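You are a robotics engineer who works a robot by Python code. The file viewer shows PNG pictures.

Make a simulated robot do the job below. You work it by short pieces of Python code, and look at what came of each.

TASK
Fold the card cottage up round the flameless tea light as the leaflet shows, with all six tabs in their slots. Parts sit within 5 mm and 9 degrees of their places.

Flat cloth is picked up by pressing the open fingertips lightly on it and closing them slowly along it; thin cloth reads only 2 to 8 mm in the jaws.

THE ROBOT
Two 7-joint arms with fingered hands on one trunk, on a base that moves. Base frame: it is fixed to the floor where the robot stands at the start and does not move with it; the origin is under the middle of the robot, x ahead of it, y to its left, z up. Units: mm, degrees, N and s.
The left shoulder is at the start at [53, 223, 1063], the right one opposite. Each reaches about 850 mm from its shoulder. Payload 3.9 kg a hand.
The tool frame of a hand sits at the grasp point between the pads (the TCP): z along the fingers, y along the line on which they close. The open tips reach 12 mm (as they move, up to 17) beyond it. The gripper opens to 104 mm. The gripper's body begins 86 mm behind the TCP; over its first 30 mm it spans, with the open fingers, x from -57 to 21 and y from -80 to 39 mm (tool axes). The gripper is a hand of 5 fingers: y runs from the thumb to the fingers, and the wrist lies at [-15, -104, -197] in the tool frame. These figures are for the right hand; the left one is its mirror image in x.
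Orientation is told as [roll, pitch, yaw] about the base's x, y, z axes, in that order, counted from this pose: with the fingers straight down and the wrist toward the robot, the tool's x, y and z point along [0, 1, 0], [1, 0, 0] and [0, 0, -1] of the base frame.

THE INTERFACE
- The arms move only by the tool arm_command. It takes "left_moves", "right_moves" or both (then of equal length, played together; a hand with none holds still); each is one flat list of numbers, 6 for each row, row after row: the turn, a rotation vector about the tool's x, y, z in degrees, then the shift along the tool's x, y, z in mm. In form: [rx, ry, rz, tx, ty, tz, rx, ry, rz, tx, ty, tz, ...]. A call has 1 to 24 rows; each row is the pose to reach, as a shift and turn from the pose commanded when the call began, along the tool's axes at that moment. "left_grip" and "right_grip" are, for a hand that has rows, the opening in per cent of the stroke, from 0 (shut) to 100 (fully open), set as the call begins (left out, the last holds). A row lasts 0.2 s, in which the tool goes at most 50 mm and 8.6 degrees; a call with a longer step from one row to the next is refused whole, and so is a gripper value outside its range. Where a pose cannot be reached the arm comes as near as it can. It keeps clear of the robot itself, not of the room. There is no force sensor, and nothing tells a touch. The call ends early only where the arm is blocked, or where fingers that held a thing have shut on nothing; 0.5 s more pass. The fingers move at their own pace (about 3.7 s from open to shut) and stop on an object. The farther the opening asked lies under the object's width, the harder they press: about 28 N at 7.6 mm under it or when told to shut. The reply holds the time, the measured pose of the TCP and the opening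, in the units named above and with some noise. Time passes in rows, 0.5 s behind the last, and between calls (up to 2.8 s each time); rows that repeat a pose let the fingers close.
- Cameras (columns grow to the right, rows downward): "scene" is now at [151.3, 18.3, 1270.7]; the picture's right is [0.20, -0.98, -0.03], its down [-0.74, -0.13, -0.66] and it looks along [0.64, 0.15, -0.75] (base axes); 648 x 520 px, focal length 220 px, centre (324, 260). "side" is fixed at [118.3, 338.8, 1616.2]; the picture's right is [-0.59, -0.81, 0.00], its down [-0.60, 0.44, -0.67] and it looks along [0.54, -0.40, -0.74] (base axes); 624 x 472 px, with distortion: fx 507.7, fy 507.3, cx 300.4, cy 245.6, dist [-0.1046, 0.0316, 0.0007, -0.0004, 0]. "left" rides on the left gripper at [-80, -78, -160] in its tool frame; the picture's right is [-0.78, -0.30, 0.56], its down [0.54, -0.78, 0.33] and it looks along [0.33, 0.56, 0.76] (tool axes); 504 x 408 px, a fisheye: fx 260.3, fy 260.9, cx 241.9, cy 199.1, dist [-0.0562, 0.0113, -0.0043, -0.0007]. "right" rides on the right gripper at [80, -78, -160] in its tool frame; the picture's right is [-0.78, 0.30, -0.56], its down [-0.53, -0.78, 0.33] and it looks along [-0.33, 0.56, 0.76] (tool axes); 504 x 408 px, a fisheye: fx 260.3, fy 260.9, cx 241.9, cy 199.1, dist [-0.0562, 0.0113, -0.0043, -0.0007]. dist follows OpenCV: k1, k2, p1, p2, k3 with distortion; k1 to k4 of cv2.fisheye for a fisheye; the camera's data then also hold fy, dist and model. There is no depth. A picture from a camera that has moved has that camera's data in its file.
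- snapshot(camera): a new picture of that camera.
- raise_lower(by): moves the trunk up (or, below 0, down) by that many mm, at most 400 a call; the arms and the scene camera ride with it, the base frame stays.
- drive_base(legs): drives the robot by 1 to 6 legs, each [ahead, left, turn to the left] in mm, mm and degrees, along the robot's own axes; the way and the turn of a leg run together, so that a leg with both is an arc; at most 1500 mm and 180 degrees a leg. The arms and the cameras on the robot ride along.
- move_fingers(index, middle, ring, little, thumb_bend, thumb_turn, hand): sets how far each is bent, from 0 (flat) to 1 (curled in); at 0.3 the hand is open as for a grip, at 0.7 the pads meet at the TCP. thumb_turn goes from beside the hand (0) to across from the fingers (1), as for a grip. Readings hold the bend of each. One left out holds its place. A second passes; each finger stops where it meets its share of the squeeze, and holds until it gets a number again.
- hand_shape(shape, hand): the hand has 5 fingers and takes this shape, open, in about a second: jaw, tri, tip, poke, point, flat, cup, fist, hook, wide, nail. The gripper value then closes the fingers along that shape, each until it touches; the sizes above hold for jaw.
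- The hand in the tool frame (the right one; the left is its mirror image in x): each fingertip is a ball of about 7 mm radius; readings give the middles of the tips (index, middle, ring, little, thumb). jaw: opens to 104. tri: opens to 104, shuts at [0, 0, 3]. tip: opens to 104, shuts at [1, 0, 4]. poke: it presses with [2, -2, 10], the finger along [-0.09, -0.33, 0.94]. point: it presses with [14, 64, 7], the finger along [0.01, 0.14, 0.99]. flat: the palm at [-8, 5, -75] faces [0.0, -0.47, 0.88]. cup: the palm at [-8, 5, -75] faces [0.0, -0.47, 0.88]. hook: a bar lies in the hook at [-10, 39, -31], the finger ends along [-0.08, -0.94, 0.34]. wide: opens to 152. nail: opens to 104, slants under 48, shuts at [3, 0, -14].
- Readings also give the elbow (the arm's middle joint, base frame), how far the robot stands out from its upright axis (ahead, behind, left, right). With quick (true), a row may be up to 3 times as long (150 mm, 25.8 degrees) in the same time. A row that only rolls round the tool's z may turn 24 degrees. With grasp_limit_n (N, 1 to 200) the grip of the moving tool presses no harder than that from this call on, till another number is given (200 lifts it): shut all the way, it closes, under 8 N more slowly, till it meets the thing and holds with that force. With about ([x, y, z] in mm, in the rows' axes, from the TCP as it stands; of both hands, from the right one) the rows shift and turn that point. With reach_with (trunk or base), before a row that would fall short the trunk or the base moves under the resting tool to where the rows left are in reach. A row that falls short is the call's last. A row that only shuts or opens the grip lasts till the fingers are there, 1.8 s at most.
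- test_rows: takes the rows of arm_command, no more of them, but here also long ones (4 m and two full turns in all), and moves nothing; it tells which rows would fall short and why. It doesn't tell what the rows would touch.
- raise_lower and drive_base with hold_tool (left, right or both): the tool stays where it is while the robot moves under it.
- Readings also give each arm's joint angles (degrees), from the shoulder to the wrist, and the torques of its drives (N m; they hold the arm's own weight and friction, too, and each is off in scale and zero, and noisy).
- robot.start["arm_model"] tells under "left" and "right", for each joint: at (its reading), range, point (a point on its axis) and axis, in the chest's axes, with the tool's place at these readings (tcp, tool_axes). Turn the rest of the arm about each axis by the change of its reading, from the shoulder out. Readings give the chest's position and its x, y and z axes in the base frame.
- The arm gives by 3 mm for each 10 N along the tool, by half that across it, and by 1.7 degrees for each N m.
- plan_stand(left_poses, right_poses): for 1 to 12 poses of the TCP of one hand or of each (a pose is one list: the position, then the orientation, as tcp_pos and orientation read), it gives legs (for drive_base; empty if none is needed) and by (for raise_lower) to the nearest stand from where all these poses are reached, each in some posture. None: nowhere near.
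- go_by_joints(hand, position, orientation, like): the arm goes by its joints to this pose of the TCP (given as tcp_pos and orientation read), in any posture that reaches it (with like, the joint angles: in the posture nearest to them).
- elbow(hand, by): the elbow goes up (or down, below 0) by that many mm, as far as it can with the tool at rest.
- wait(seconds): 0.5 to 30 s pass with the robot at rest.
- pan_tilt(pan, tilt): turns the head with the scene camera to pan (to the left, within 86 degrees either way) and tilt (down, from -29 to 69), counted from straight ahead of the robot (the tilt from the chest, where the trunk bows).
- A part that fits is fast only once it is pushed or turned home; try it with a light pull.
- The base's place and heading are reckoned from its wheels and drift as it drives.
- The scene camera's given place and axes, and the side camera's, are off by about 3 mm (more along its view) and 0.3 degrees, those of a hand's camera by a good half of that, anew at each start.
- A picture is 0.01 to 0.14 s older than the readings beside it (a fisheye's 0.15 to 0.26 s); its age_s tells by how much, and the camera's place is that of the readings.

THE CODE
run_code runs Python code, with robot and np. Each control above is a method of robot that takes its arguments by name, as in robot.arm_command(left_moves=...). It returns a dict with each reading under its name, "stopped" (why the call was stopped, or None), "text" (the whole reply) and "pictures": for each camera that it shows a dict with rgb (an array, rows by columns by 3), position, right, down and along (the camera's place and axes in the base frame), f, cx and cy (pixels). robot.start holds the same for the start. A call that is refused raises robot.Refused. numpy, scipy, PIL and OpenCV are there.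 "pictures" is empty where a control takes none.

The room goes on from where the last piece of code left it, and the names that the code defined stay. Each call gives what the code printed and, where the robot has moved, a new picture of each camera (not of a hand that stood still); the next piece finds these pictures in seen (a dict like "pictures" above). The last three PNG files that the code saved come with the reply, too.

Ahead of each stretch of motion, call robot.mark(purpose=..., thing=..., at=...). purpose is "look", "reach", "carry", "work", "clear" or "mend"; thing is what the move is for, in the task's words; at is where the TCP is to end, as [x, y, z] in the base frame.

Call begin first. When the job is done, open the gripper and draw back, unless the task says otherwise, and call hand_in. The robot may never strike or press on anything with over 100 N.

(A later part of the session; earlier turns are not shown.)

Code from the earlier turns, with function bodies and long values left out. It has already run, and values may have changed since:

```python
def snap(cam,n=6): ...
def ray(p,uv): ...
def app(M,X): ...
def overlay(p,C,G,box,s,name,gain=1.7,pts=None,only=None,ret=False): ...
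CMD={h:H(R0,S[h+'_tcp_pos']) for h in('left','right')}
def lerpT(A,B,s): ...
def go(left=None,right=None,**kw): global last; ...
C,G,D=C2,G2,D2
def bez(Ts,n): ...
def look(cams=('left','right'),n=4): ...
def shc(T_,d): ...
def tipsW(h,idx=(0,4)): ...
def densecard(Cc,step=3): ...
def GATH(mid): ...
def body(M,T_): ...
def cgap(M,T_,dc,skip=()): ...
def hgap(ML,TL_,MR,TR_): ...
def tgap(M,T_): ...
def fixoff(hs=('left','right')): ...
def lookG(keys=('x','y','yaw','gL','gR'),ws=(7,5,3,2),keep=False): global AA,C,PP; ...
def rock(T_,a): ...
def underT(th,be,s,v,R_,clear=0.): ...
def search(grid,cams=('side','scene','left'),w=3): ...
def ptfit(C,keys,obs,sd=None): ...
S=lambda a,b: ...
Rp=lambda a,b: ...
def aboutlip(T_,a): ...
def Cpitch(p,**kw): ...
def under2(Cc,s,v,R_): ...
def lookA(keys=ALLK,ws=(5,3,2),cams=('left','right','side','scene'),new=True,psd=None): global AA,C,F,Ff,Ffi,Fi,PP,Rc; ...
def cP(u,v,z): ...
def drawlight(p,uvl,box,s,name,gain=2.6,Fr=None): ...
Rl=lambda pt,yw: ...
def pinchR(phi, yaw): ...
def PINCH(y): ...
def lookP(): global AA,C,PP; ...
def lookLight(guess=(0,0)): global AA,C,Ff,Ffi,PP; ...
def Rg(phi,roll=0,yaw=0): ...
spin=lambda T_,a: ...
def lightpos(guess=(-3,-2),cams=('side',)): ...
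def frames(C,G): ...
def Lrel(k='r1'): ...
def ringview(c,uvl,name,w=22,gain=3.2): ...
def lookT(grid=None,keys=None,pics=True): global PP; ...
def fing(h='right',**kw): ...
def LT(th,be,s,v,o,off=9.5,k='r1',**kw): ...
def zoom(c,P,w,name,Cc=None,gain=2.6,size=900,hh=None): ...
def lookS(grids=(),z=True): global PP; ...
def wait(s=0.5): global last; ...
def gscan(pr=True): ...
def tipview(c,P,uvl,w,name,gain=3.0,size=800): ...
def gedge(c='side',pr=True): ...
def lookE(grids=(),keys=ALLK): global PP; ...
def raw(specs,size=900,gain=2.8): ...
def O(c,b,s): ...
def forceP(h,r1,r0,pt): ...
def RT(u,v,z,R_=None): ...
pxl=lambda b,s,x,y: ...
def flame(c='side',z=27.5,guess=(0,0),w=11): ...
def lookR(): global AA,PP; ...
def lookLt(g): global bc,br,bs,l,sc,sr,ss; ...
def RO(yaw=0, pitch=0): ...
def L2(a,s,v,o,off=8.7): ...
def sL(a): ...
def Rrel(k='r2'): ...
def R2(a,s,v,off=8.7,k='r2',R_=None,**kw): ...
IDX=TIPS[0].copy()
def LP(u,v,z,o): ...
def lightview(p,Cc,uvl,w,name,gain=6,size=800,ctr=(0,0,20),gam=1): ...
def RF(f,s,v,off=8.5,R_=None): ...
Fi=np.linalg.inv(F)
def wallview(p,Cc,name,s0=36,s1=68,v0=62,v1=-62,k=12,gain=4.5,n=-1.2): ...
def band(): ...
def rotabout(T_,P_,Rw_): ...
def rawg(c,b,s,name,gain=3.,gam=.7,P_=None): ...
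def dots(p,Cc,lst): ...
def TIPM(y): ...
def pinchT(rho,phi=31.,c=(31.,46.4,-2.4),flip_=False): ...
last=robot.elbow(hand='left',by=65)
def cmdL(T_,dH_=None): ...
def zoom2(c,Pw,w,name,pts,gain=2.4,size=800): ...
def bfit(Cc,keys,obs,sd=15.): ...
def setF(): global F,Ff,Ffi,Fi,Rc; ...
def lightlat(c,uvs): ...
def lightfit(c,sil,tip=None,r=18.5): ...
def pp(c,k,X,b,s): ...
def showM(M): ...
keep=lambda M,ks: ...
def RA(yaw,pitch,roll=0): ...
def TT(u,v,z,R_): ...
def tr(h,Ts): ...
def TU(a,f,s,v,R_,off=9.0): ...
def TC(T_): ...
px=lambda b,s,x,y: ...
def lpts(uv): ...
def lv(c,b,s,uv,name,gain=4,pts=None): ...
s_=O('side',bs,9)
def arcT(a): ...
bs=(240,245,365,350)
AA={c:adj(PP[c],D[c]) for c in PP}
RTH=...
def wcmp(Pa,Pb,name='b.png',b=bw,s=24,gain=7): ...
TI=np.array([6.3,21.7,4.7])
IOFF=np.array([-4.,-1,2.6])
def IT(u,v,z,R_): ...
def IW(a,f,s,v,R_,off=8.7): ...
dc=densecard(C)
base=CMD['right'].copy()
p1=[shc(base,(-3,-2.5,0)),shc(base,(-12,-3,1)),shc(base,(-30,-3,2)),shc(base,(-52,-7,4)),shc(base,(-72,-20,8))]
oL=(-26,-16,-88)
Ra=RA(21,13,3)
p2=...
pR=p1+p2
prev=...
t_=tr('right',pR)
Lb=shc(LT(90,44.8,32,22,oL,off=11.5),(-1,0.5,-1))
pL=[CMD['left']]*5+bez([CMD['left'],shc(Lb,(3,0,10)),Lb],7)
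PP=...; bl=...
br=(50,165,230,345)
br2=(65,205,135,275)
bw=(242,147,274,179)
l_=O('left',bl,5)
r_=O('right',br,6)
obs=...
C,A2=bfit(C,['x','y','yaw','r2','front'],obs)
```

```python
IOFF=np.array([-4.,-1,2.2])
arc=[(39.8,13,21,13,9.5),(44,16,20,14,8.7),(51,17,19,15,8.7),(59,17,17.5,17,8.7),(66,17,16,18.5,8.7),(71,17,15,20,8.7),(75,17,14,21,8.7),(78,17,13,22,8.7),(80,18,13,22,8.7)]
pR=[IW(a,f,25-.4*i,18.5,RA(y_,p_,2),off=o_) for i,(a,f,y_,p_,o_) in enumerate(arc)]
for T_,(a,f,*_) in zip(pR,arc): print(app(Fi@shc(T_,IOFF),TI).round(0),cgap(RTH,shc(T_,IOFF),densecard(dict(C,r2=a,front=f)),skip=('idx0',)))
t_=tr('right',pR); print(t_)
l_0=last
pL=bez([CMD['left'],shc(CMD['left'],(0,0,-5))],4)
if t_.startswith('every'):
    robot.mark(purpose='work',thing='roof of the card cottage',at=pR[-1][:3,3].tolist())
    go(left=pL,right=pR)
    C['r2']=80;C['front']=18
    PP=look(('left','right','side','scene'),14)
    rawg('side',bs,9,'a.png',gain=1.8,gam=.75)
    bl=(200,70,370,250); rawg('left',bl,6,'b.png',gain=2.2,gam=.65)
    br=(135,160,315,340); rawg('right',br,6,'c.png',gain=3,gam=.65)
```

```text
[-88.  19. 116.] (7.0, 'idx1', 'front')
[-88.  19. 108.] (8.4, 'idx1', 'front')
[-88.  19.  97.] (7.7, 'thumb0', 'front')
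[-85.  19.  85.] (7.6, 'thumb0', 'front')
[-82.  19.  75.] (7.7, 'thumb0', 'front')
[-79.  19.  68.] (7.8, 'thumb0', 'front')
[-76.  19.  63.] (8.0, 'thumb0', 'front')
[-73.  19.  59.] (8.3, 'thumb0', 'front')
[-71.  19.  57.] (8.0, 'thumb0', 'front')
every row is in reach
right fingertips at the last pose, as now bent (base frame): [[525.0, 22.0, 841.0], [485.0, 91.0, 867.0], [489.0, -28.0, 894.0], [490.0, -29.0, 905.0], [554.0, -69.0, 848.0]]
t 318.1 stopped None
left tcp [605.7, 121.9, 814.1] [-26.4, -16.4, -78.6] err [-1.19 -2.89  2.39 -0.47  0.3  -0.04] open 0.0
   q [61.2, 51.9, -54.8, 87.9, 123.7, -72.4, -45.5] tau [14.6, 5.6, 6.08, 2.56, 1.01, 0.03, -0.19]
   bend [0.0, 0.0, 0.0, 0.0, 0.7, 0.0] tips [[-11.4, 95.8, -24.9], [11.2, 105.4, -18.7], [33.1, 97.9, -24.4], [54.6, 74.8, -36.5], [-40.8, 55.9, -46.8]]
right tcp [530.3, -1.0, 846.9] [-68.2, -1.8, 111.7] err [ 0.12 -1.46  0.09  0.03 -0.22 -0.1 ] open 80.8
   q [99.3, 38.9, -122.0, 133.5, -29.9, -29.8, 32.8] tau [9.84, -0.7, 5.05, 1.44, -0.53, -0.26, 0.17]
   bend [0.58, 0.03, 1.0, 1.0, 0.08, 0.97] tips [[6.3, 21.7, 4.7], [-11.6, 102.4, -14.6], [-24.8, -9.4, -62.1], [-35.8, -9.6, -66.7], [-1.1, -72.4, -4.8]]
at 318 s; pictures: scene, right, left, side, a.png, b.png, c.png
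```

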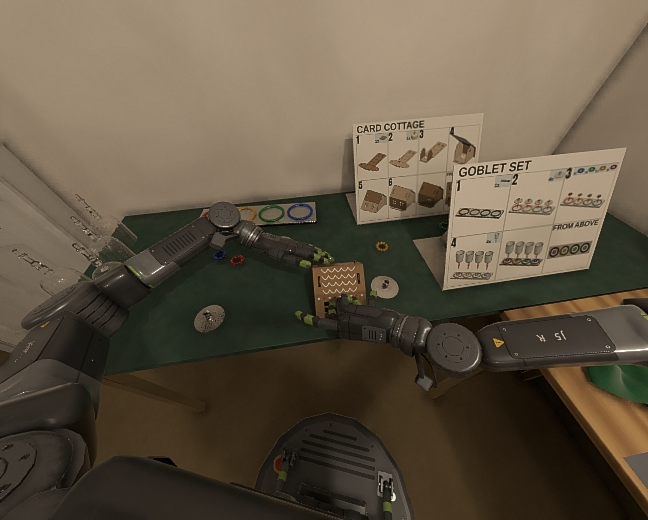

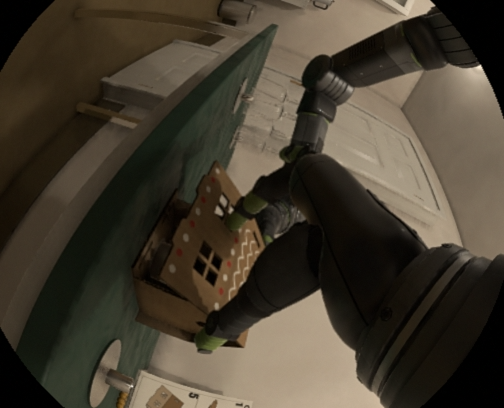

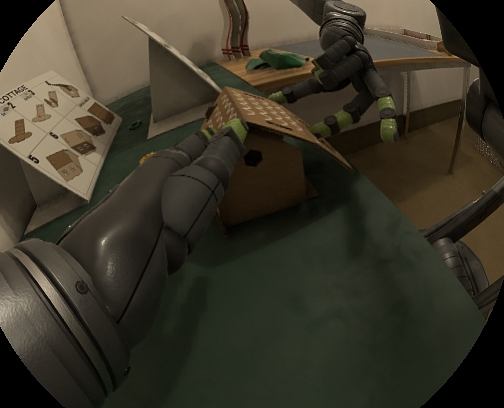

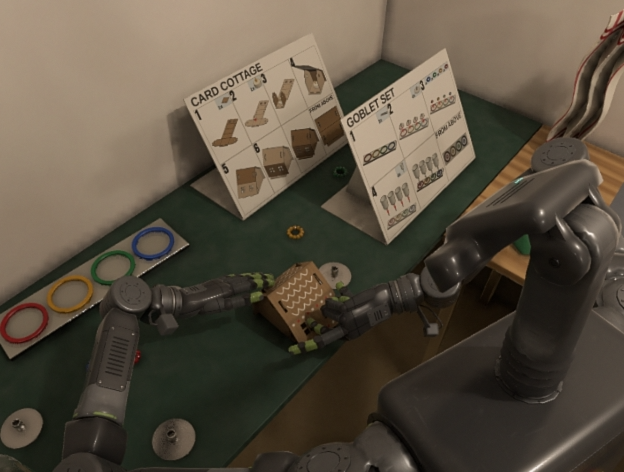

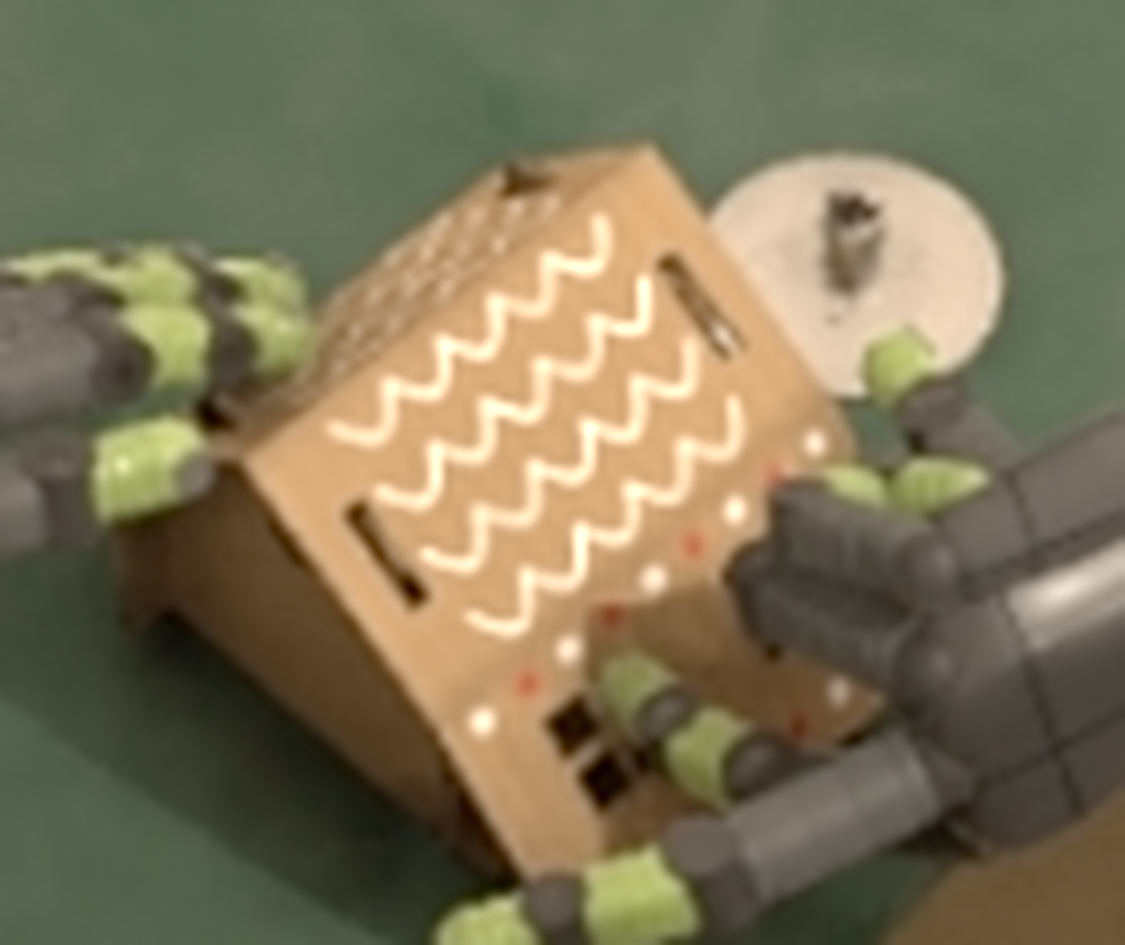

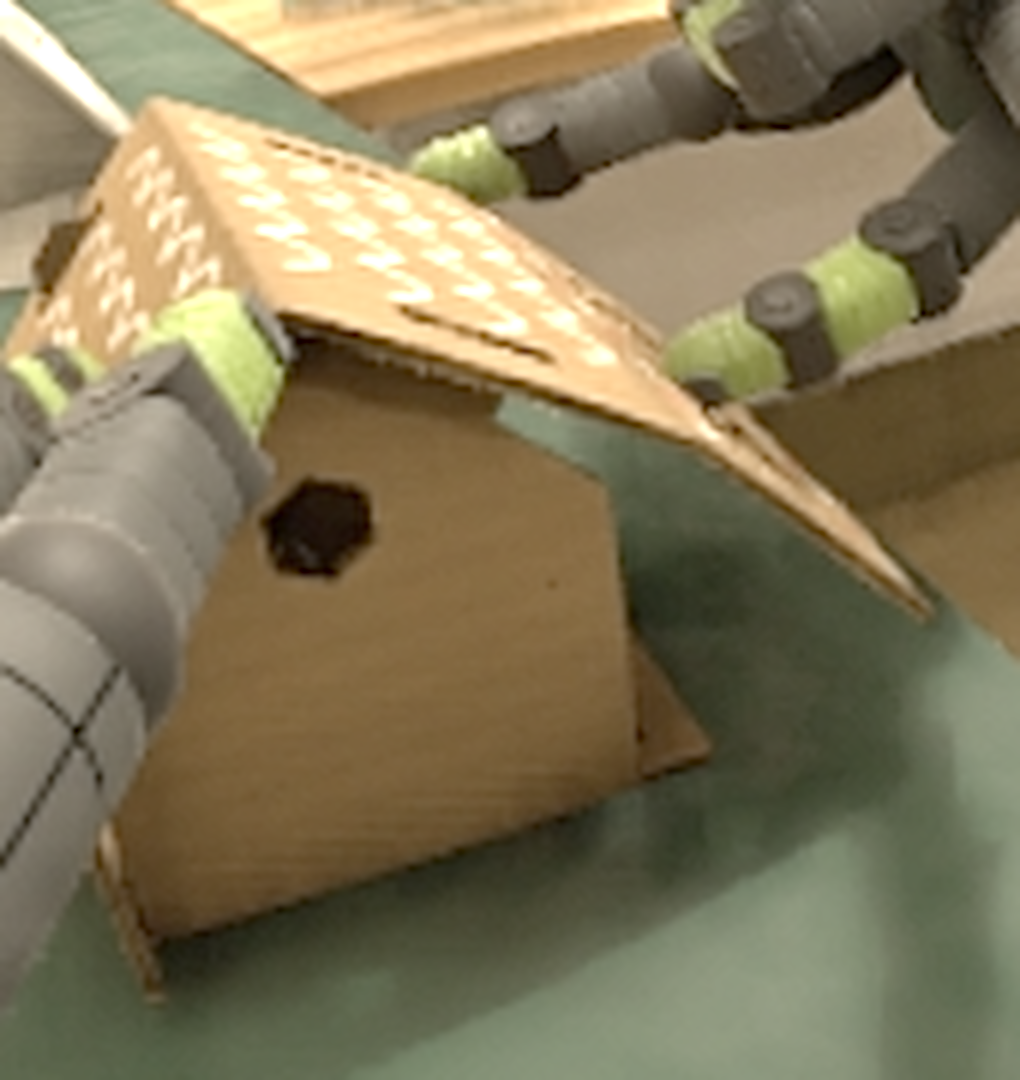

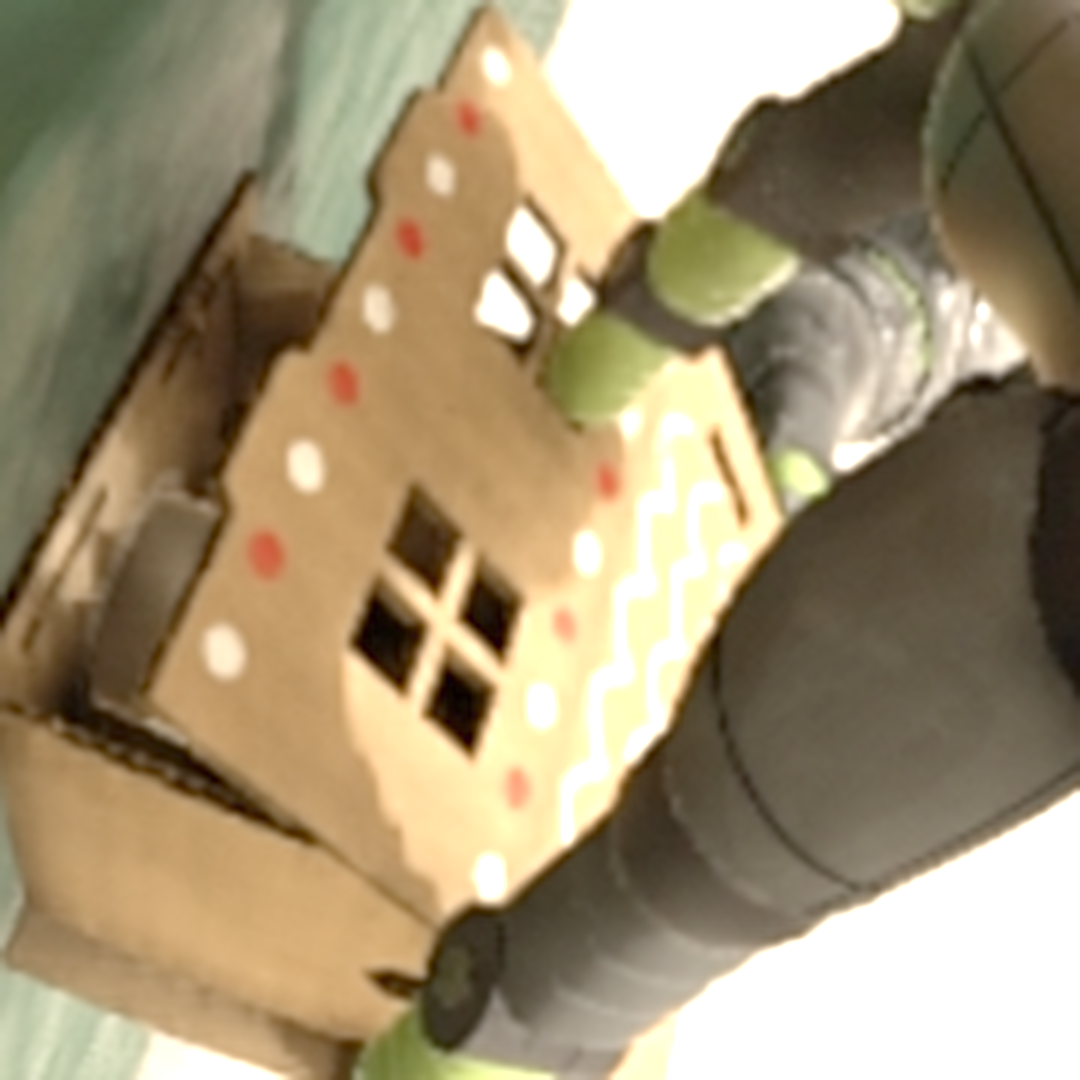

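```python
l_=O('left',bl,6); r_=O('right',br,6)
obs=[s_('front',(6.7,v,-1.2),x,y) for v,x,y in [(48.3,482,721),(24.2,569,649),(0,653,578),(-24.2,735,510),(-48.3,815,442)]]
obs+=[s_('r2',(0,-57.5,-1.2),652,141),s_('r2',(0,57.5,-1.2),243,458),s_('back',(0,57.5,0),131,632)]
obs+=[l_('floor',(-56.5,44.2,1.2),713,755),l_('gL',(59,42.6,-1.2),604,487),l_('back',(0,57.5,0),158,1003),l_('r2',(0,-57.5,-1.2),153,98),l_('gL',(65.3,0,-1.2),318,527),l_('front',(58.6,57.5,0),930,616)]
obs+=[r_('front',(52.8,v,-1.2),x,y) for v,x,y in [(48.3,496,65),(24.2,441,175),(0,378,307),(-24.2,306,465),(-48.3,224,652)]]
obs+=[r_('front',(6.7,v,-1.2),x,y) for v,x,y in [(0,587,551),(-24.2,541,703),(-48.3,489,876)]]
obs+=[r_('floor',(-56.5,44.2,0),251,173),r_('back',(0,-57.5,0),5,962),r_('floor',(-42.6,44.2,2.4),256,236)]
C,A2=bfit(C,['x','y','yaw','r2','front'],obs); setF(); AA.update(A2)
def rel():
    M=np.linalg.inv(frames(C,G)['front']); print('R idx on wall',app(M,tipsW('right',(0,))[0]).round(1),'card',app(Fi,tipsW('right',(0,))[0]).round(1),'cmd',app(Fi@CMD['right'],TI).round(1)); Lrel('r1')
rel(); lightfit('right',[(px(br,6,192,497),1)])
PP['left']=snap('left',30); bw=(237,142,269,174); rawg('left',bw,28,'c.png',gain=9,gam=.7)
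```

```text
{'x': 595.6, 'y': 13.3, 'yaw': 8.6, 'r2': 79.1, 'front': 13.4} [-0.1 -0.3 -0.2 -0.3 -0.1 -0.2 -0.  -0.2  0.  -0.1  0.3  0.6  0.1  0.3 -0.  -0.  -0.2 -0.6  1.   0.  -0.3 -1.  -0.8 -0.2  0.4  1.2 -0.2  0.3 -0.1  0.2  0.2
  0.2  0.2  0.3  0.1  0.1  0.2 -0.4 -0.2  0.  -0.1  0.2  0.  -0.2 -0.2 -0.7 -0.   0.1 -0.2 -0. ]
R idx on wall [22.9 18.8 -7.3] card [-72.5  18.8  57.6] cmd [-69.7  18.9  54.3]
L tips in r1 [[30.0, 21.3, -6.9], [8.6, 8.5, -11.1], [-11.5, 15.4, -22.0], [57.4, 68.1, -7.5]]
  n [-0.53  0.85] offset -0.29
at 318 s; pictures: c.png
```

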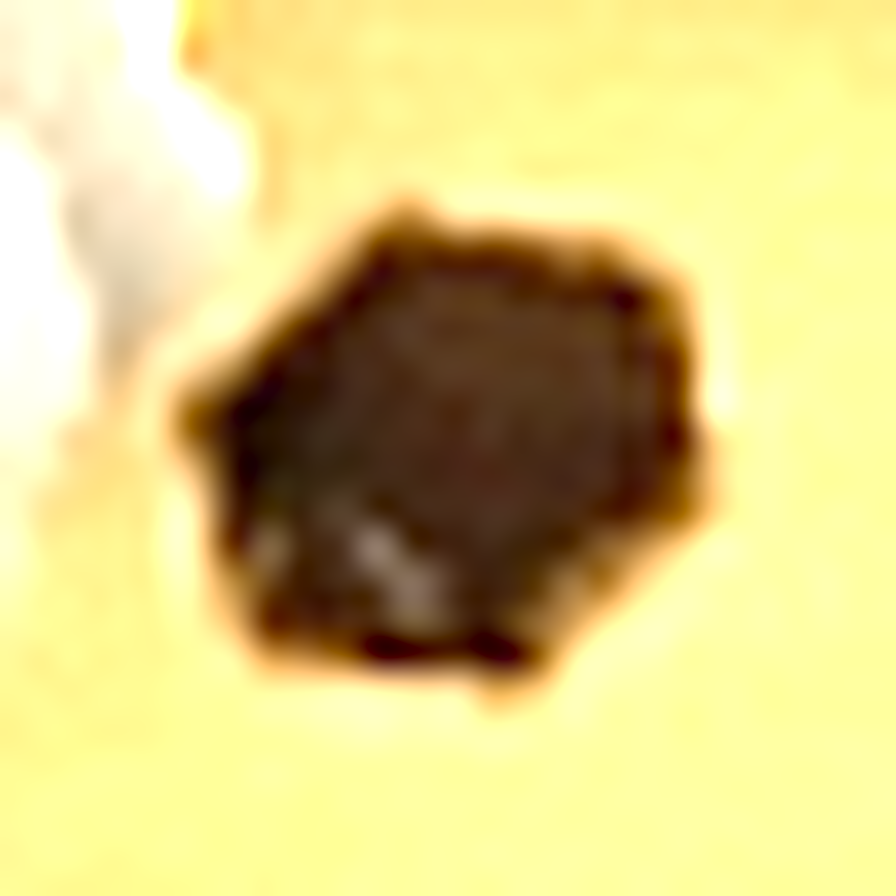

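```python
IOFF=np.array([-2.8,0,3.3]); Rp=CMD['right'][:3,:3].copy(); r_0=last
pR=[IW(a,f,23+.3*i,18.5,Rp,off=7.3) for i,(a,f) in enumerate([(81,14),(82,18),(82,24),(82,30),(82,36),(82,41),(82,46)])]
base=CMD['left'].copy(); pL=[shc(base,(0,.15*i,-.45*i)) for i in range(1,8)]
robot.mark(purpose='work',thing='front wall of the card cottage',at=IW(90.3,45,25,18.5,Rp)[:3,3].tolist())
go(left=pL,right=pR)
def views(n=14):
    global PP
    PP=look(('left','right','side','scene'),n)
    rawg('side',bs,9,'a.png',gain=1.8,gam=.75); rawg('left',bl,6,'b.png',gain=2.4,gam=.65); rawg('right',br,6,'c.png',gain=3,gam=.65)
br=(145,170,325,350); views()
print(forceP('right',last,r_0,TI),forceP('left',last,l_0,IDX))
```

```text
t 320.0 stopped None
left tcp [606.4, 123.7, 812.6] [-26.4, -16.6, -78.4] err [-0.33 -2.13  4.04 -0.66  0.26  0.16] open 0.0
   q [60.9, 51.8, -54.6, 87.3, 123.9, -72.6, -46.1] tau [13.51, 5.46, 5.43, 2.61, 0.74, -0.07, -0.22]
   bend [0.0, 0.0, 0.0, 0.0, 0.7, 0.0] tips [[-11.7, 96.7, -24.4], [11.2, 105.4, -18.7], [33.1, 97.9, -24.4], [54.6, 74.8, -36.5], [-40.8, 55.9, -46.8]]
right tcp [541.5, 1.7, 834.6] [-68.2, -1.9, 111.6] err [-0.95 -0.2   2.24  0.12 -0.18 -0.2 ] open 79.8
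   q [96.4, 38.4, -120.4, 129.9, -32.0, -27.5, 33.5] tau [9.28, -0.36, 4.59, 0.33, -0.39, -0.39, 0.16]
   bend [0.58, 0.03, 1.0, 1.0, 0.08, 0.97] tips [[4.6, 20.3, 4.5], [-11.6, 102.4, -14.6], [-24.8, -9.4, -62.1], [-35.8, -9.6, -66.7], [-1.1, -72.4, -4.8]]
(array([-2.2, -0.8,  2.2]), array([0.9, 1.6, 0.8])) (array([ 1.1, -0.1,  1.8]), array([0.3, 0.8, 0.4]))
at 320 s; pictures: scene, right, side, a.png, b.png, c.png
```

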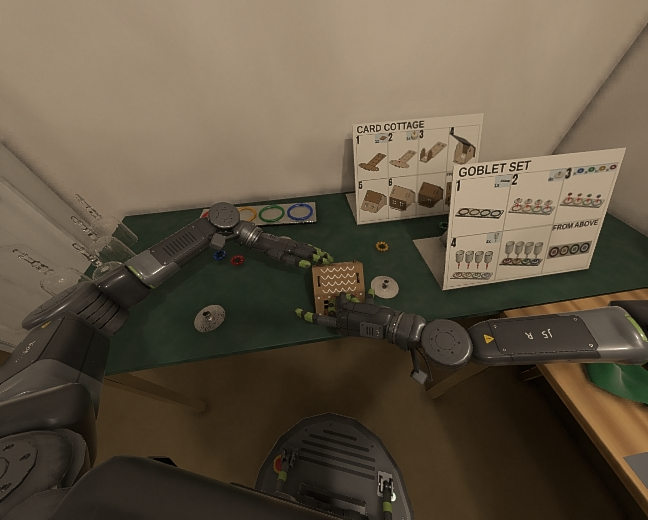

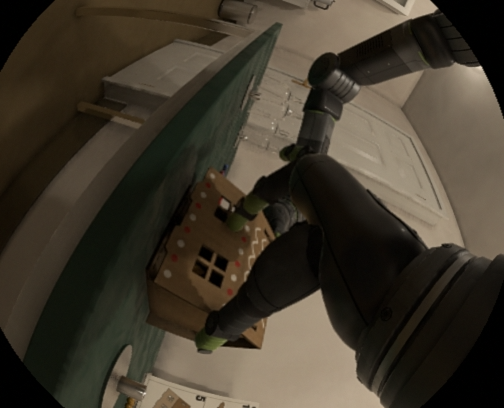

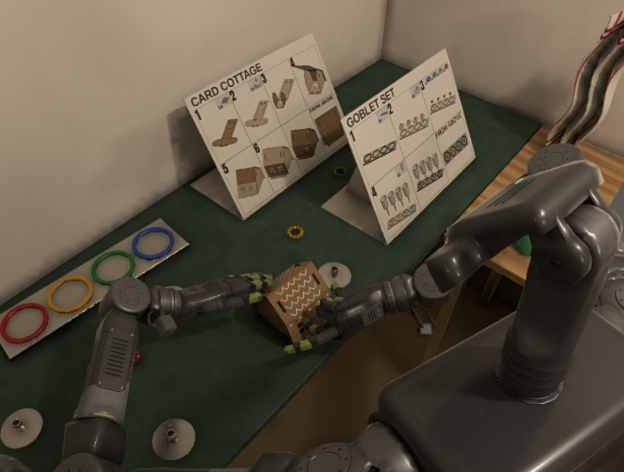

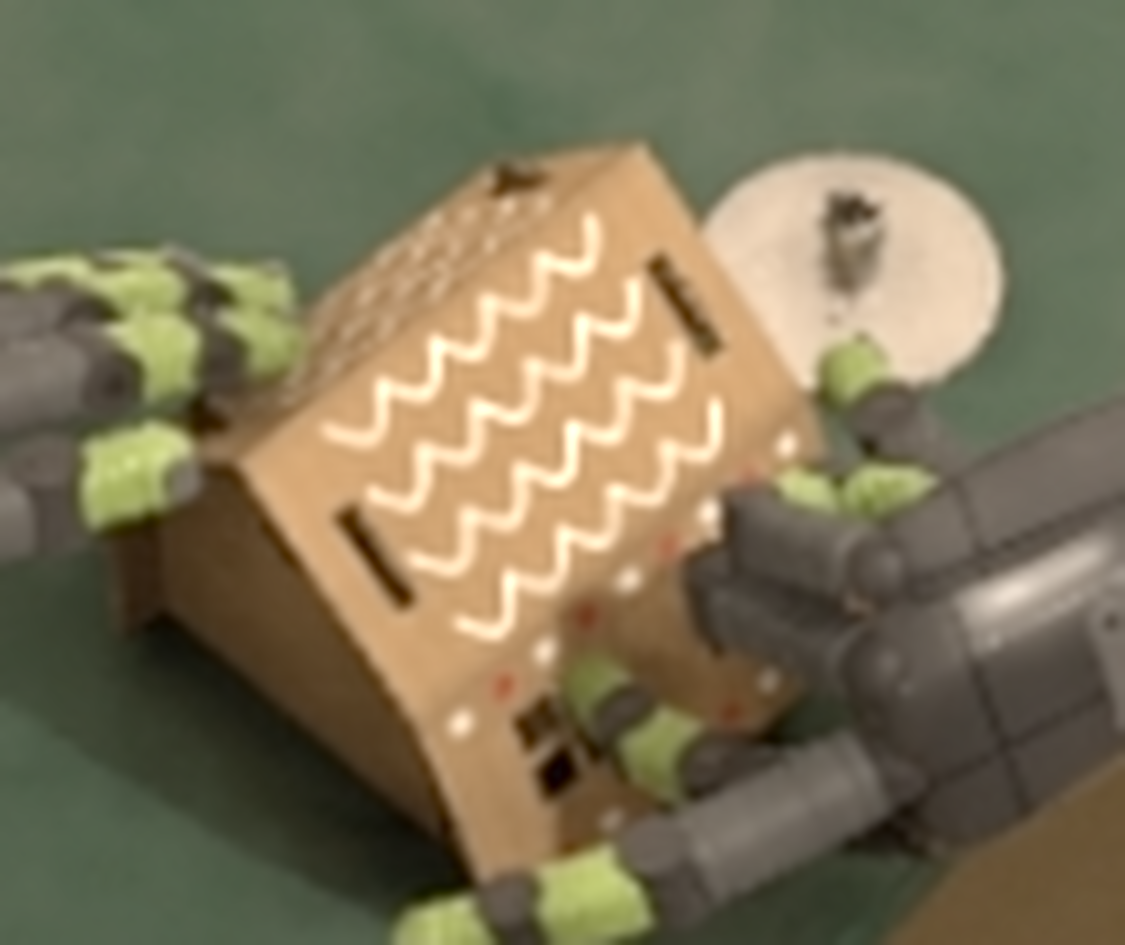

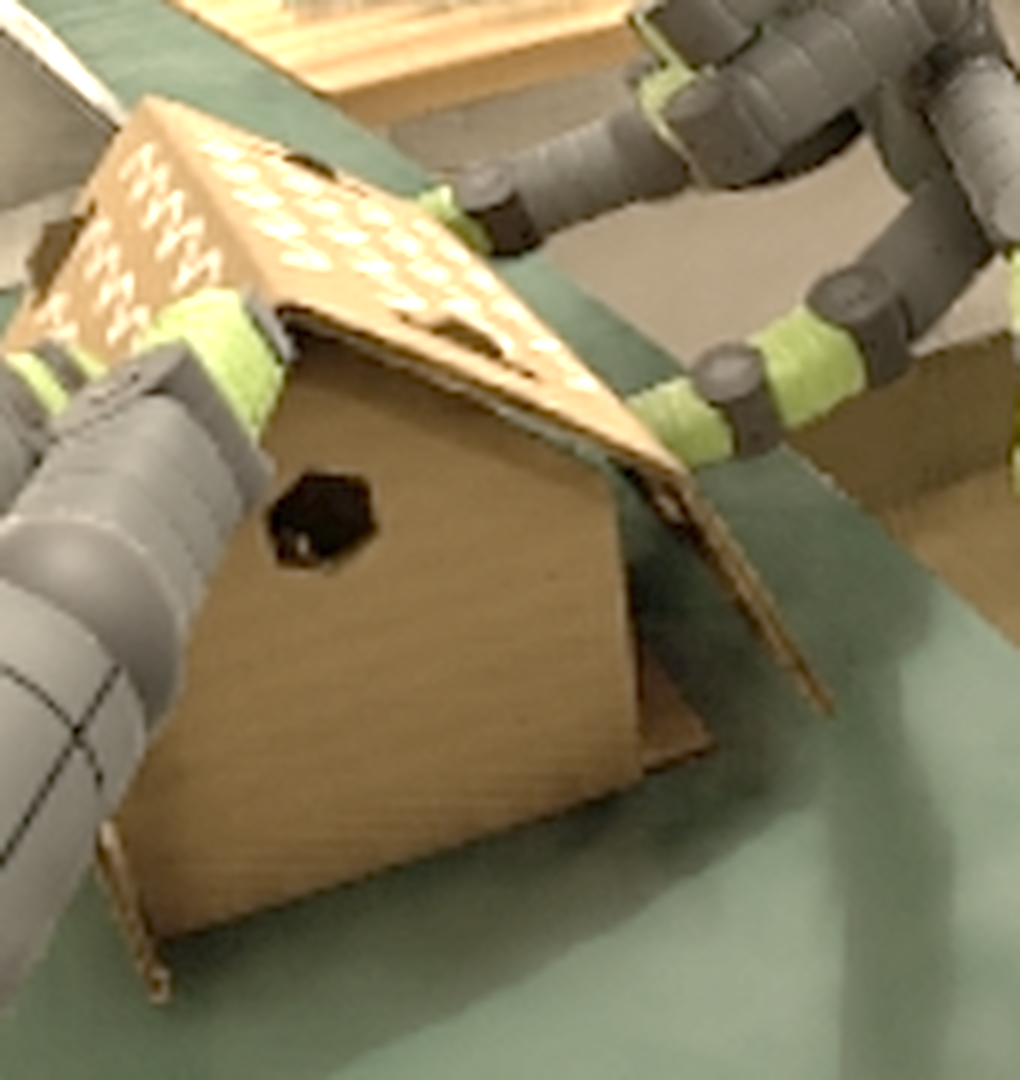

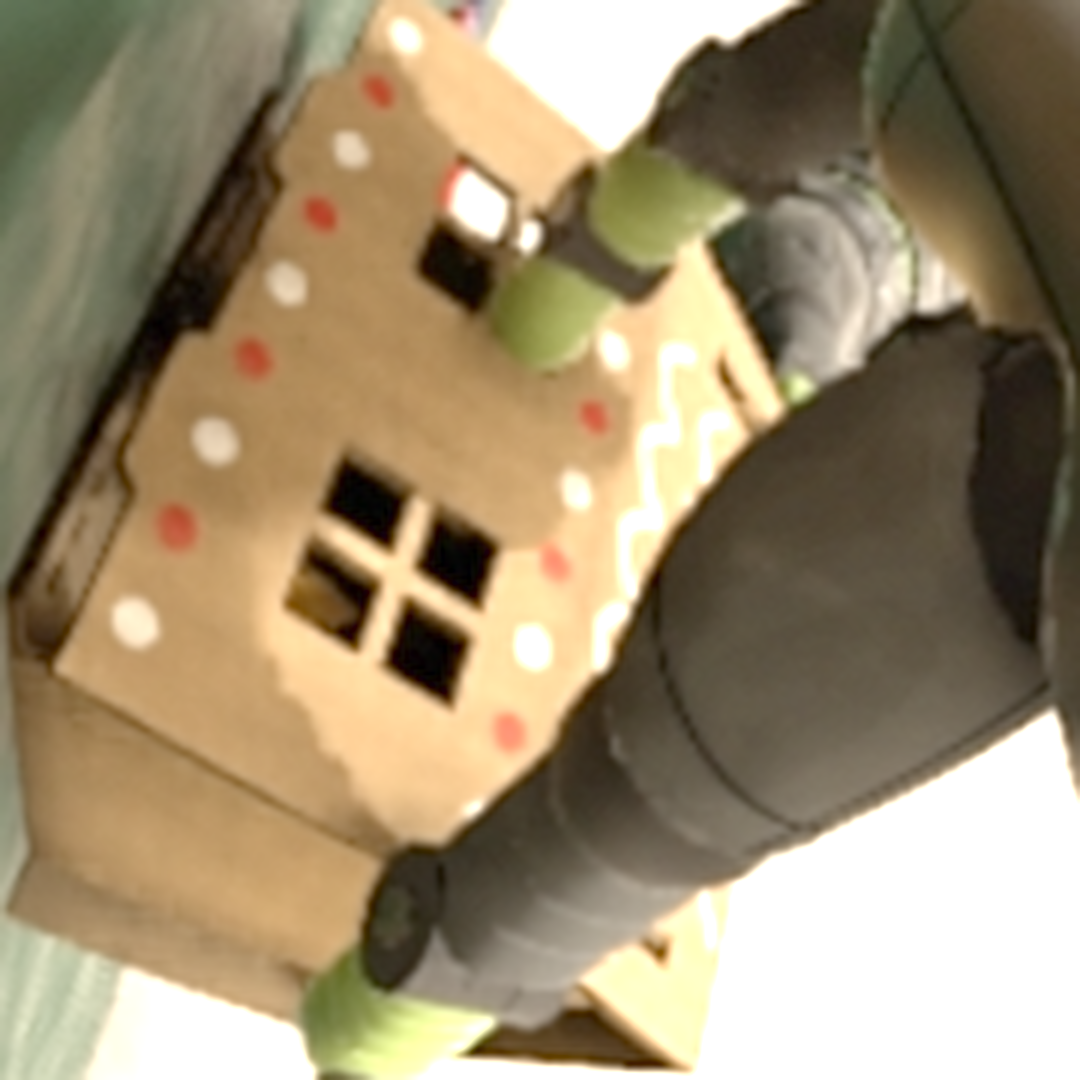

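```python
r_=O('right',br,6)
obs=[s_('front',(6.7,v,-1.2),x,y) for v,x,y in [(48.3,461,723),(24.2,545,651),(0,628,580),(-24.2,709,511),(-48.3,786,443)]]
obs+=[s_('r2',(0,-57.5,-1.2),643,138),s_('r2',(0,57.5,-1.2),237,460),s_('back',(0,57.5,0),124,634),s_('front',(52.8,-48.3,-1.2),769,680)]
obs+=[l_('floor',(-56.5,44.2,1.2),717,746),l_('gL',(59,42.6,-1.2),608,477),l_('back',(0,57.5,0),162,1000),l_('r2',(0,-57.5,-1.2),146,95),l_('gL',(65.3,0,-1.2),322,521),l_('front',(58.6,57.5,0),832,712)]
obs+=[r_('front',(52.8,v,-1.2),x,y) for v,x,y in [(48.3,404,36),(24.2,351,149),(0,288,283),(-24.2,215,440),(-48.3,135,622)]]
obs+=[r_('front',(6.7,v,-1.2),x,y) for v,x,y in [(24.2,612,349),(0,576,488),(-24.2,532,646)]]
obs+=[r_('floor',(-56.5,44.2,0),279,92),r_('back',(0,-57.5,0),7,915),r_('floor',(-56.5,-44.2,0),10,602),r_('r2',(0,-57.5,-1.2),695,1070)]
C,A2=bfit(C,['x','y','yaw','r2','front'],obs); setF(); AA.update(A2); rel()
print('tab tip',app(Fi,app(frames(C,G)['front'],[61.3,0,0])).round(1))
```

```text
{'x': 596.3, 'y': 16.6, 'yaw': 9.2, 'r2': 85.3, 'front': 25.4} [-1.2  0.4 -1.1  0.4 -1.   0.5 -1.   0.5 -0.7  0.7 -0.5  1.4 -0.7  1.  -0.8  0.7  7.6 -7.  -0.2 -0.5  0.8 -0.1 -0.3 -0.8 -0.3 -0.4  0.2  0.7 -0.3  0.9  0.1
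  0.6 -0.1  0.5 -0.   0.4  0.2  0.3  0.3 -0.  -0.   0.3 -0.2  0.1  0.   0.1 -1.2 -0.6  0.2  0.3  0.1 -2.1  0.6  0.5]
R idx on wall [21.3 18.  -5.3] card [-61.2  18.   46.8] cmd [-58.3  16.   39.9]
L tips in r1 [[29.1, 19.6, -5.7], [7.5, 7.5, -10.3], [-12.6, 14.1, -21.3], [55.7, 67.6, -6.8]]
tab tip [-72.9   0.    8.3]
at 320 s; pictures: none, as the robot has not moved
```

```python
obs[8]=s_('front',(52.8,-24.2,-1.2),769,680)
C,A2=bfit(C,['x','y','yaw','r2','front'],obs); setF(); AA.update(A2); rel()
print('tab tip',app(Fi,app(frames(C,G)['front'],[61.3,0,0])).round(1))
for a in (82,84,85):
    print(a,[(f,app(Fi,app(frames(dict(C,r2=a,front=f),G)['front'],[[21.5,0,-6],[61.3,0,0]]))[:,[0,2]].round(1).tolist()) for f in (35,42,49,55)])
overlay(AA['left'],C,G,bl,6,'b.png',2.4)
```

```text
{'x': 596.6, 'y': 14.6, 'yaw': 9.6, 'r2': 85.4, 'front': 24.5} [-0.2 -0.3 -0.1 -0.3 -0.1 -0.3 -0.2 -0.3 -0.  -0.2  0.   0.7  0.2  0.4 -0.1  0.3  0.2 -0.3 -0.5 -0.6  0.7 -0.1 -0.2 -0.8 -0.5 -0.1  0.3  0.7  0.1  0.5  0.4
  0.2  0.1  0.2  0.1  0.2  0.3  0.3  0.4  0.2 -0.2  0.3 -0.4  0.3 -0.2  0.3 -1.3 -0.6  0.4  0.1 -0.1 -1.7  0.5  0.4]
R idx on wall [21.2 18.2 -5.1] card [-61.2  18.2  46.9] cmd [-58.2  18.4  39.9]
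L tips in r1 [[29.2, 19.8, -5.9], [7.7, 7.6, -10.5], [-12.5, 14.1, -21.4], [55.6, 67.9, -7.3]]
tab tip [-73.7   0.    8.6]
82 [(35, [[-62.2, 48.3], [-68.9, 8.7]]), (42, [[-59.8, 47.0], [-61.7, 6.8]]), (49, [[-57.3, 45.9], [-54.3, 5.8]]), (55, [[-55.1, 45.2], [-47.9, 5.6]])]
84 [(35, [[-60.2, 46.2], [-65.6, 6.3]]), (42, [[-57.8, 44.9], [-58.3, 4.7]]), (49, [[-55.3, 43.9], [-50.8, 3.9]]), (55, [[-53.0, 43.3], [-44.4, 4.0]])]
85 [(35, [[-59.2, 45.2], [-63.8, 5.2]]), (42, [[-56.8, 43.9], [-56.5, 3.7]]), (49, [[-54.2, 43.0], [-49.0, 3.0]]), (55, [[-51.9, 42.4], [-42.6, 3.2]])]
at 320 s; pictures: b.png
```

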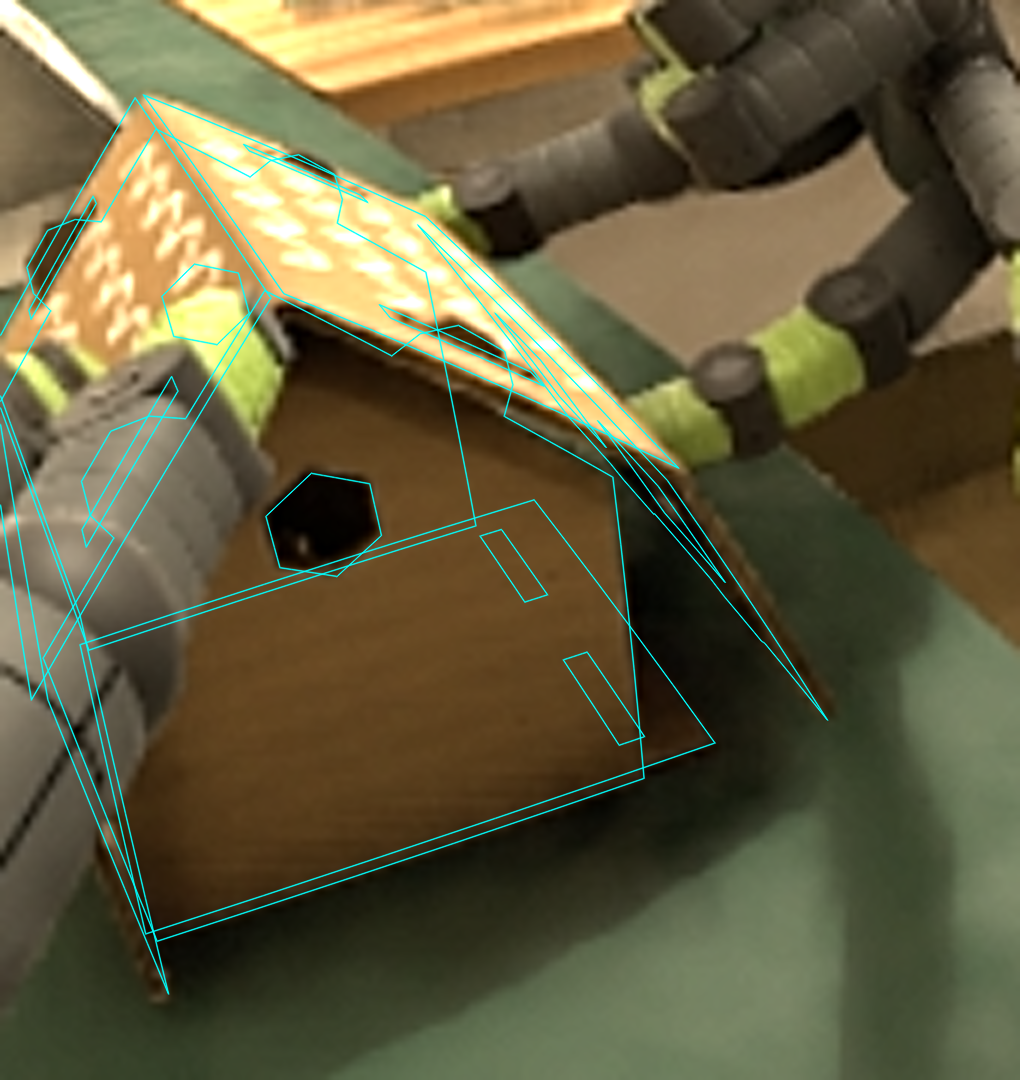

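```python
base=CMD['right'].copy(); bL=CMD['left'].copy()
go(right=[shc(base,d) for d in [(1.2,0,2.2),(2.6,0,2.8),(4,0,2.6),(5.3,0,2.3),(6.5,0,2.)]],left=[shc(bL,(0,0,-.4*i)) for i in range(1,6)])
views(); print(forceP('right',last,r_0,TI),forceP('left',last,l_0,IDX))
```

```text
t 321.4 stopped None
left tcp [606.6, 125.6, 811.0] [-26.7, -17.0, -78.0] err [-0.13 -0.23  4.44 -1.12  0.46  0.47] open 0.0
   q [60.4, 52.1, -54.4, 87.4, 124.1, -72.2, -46.2] tau [12.61, 4.99, 4.22, 3.55, 0.5, -0.86, -0.29]
   bend [0.0, 0.0, 0.0, 0.0, 0.7, 0.0] tips [[-9.6, 98.1, -26.3], [11.2, 105.4, -18.7], [33.1, 97.9, -24.4], [54.6, 74.8, -36.5], [-40.8, 55.9, -46.8]]
right tcp [547.3, 3.3, 835.4] [-67.9, -1.8, 112.0] err [-1.56  0.31  1.04 -0.08  0.06  0.2 ] open 80.2
   q [96.7, 38.1, -120.0, 128.9, -31.5, -26.3, 33.8] tau [10.29, 0.34, 5.85, -0.13, -0.62, -0.99, 0.07]
   bend [0.58, 0.03, 1.0, 1.0, 0.08, 0.97] tips [[6.2, 21.2, 5.4], [-11.6, 102.4, -14.6], [-24.8, -9.4, -62.1], [-35.8, -9.6, -66.7], [-1.1, -72.4, -4.8]]
(array([-3.2,  0.8, -0.5]), array([1. , 1.6, 0.8])) (array([ 3.9, -0.1,  3.6]), array([0.3, 0.8, 0.4]))
at 321 s; pictures: scene, right, side, a.png, b.png, c.png
```

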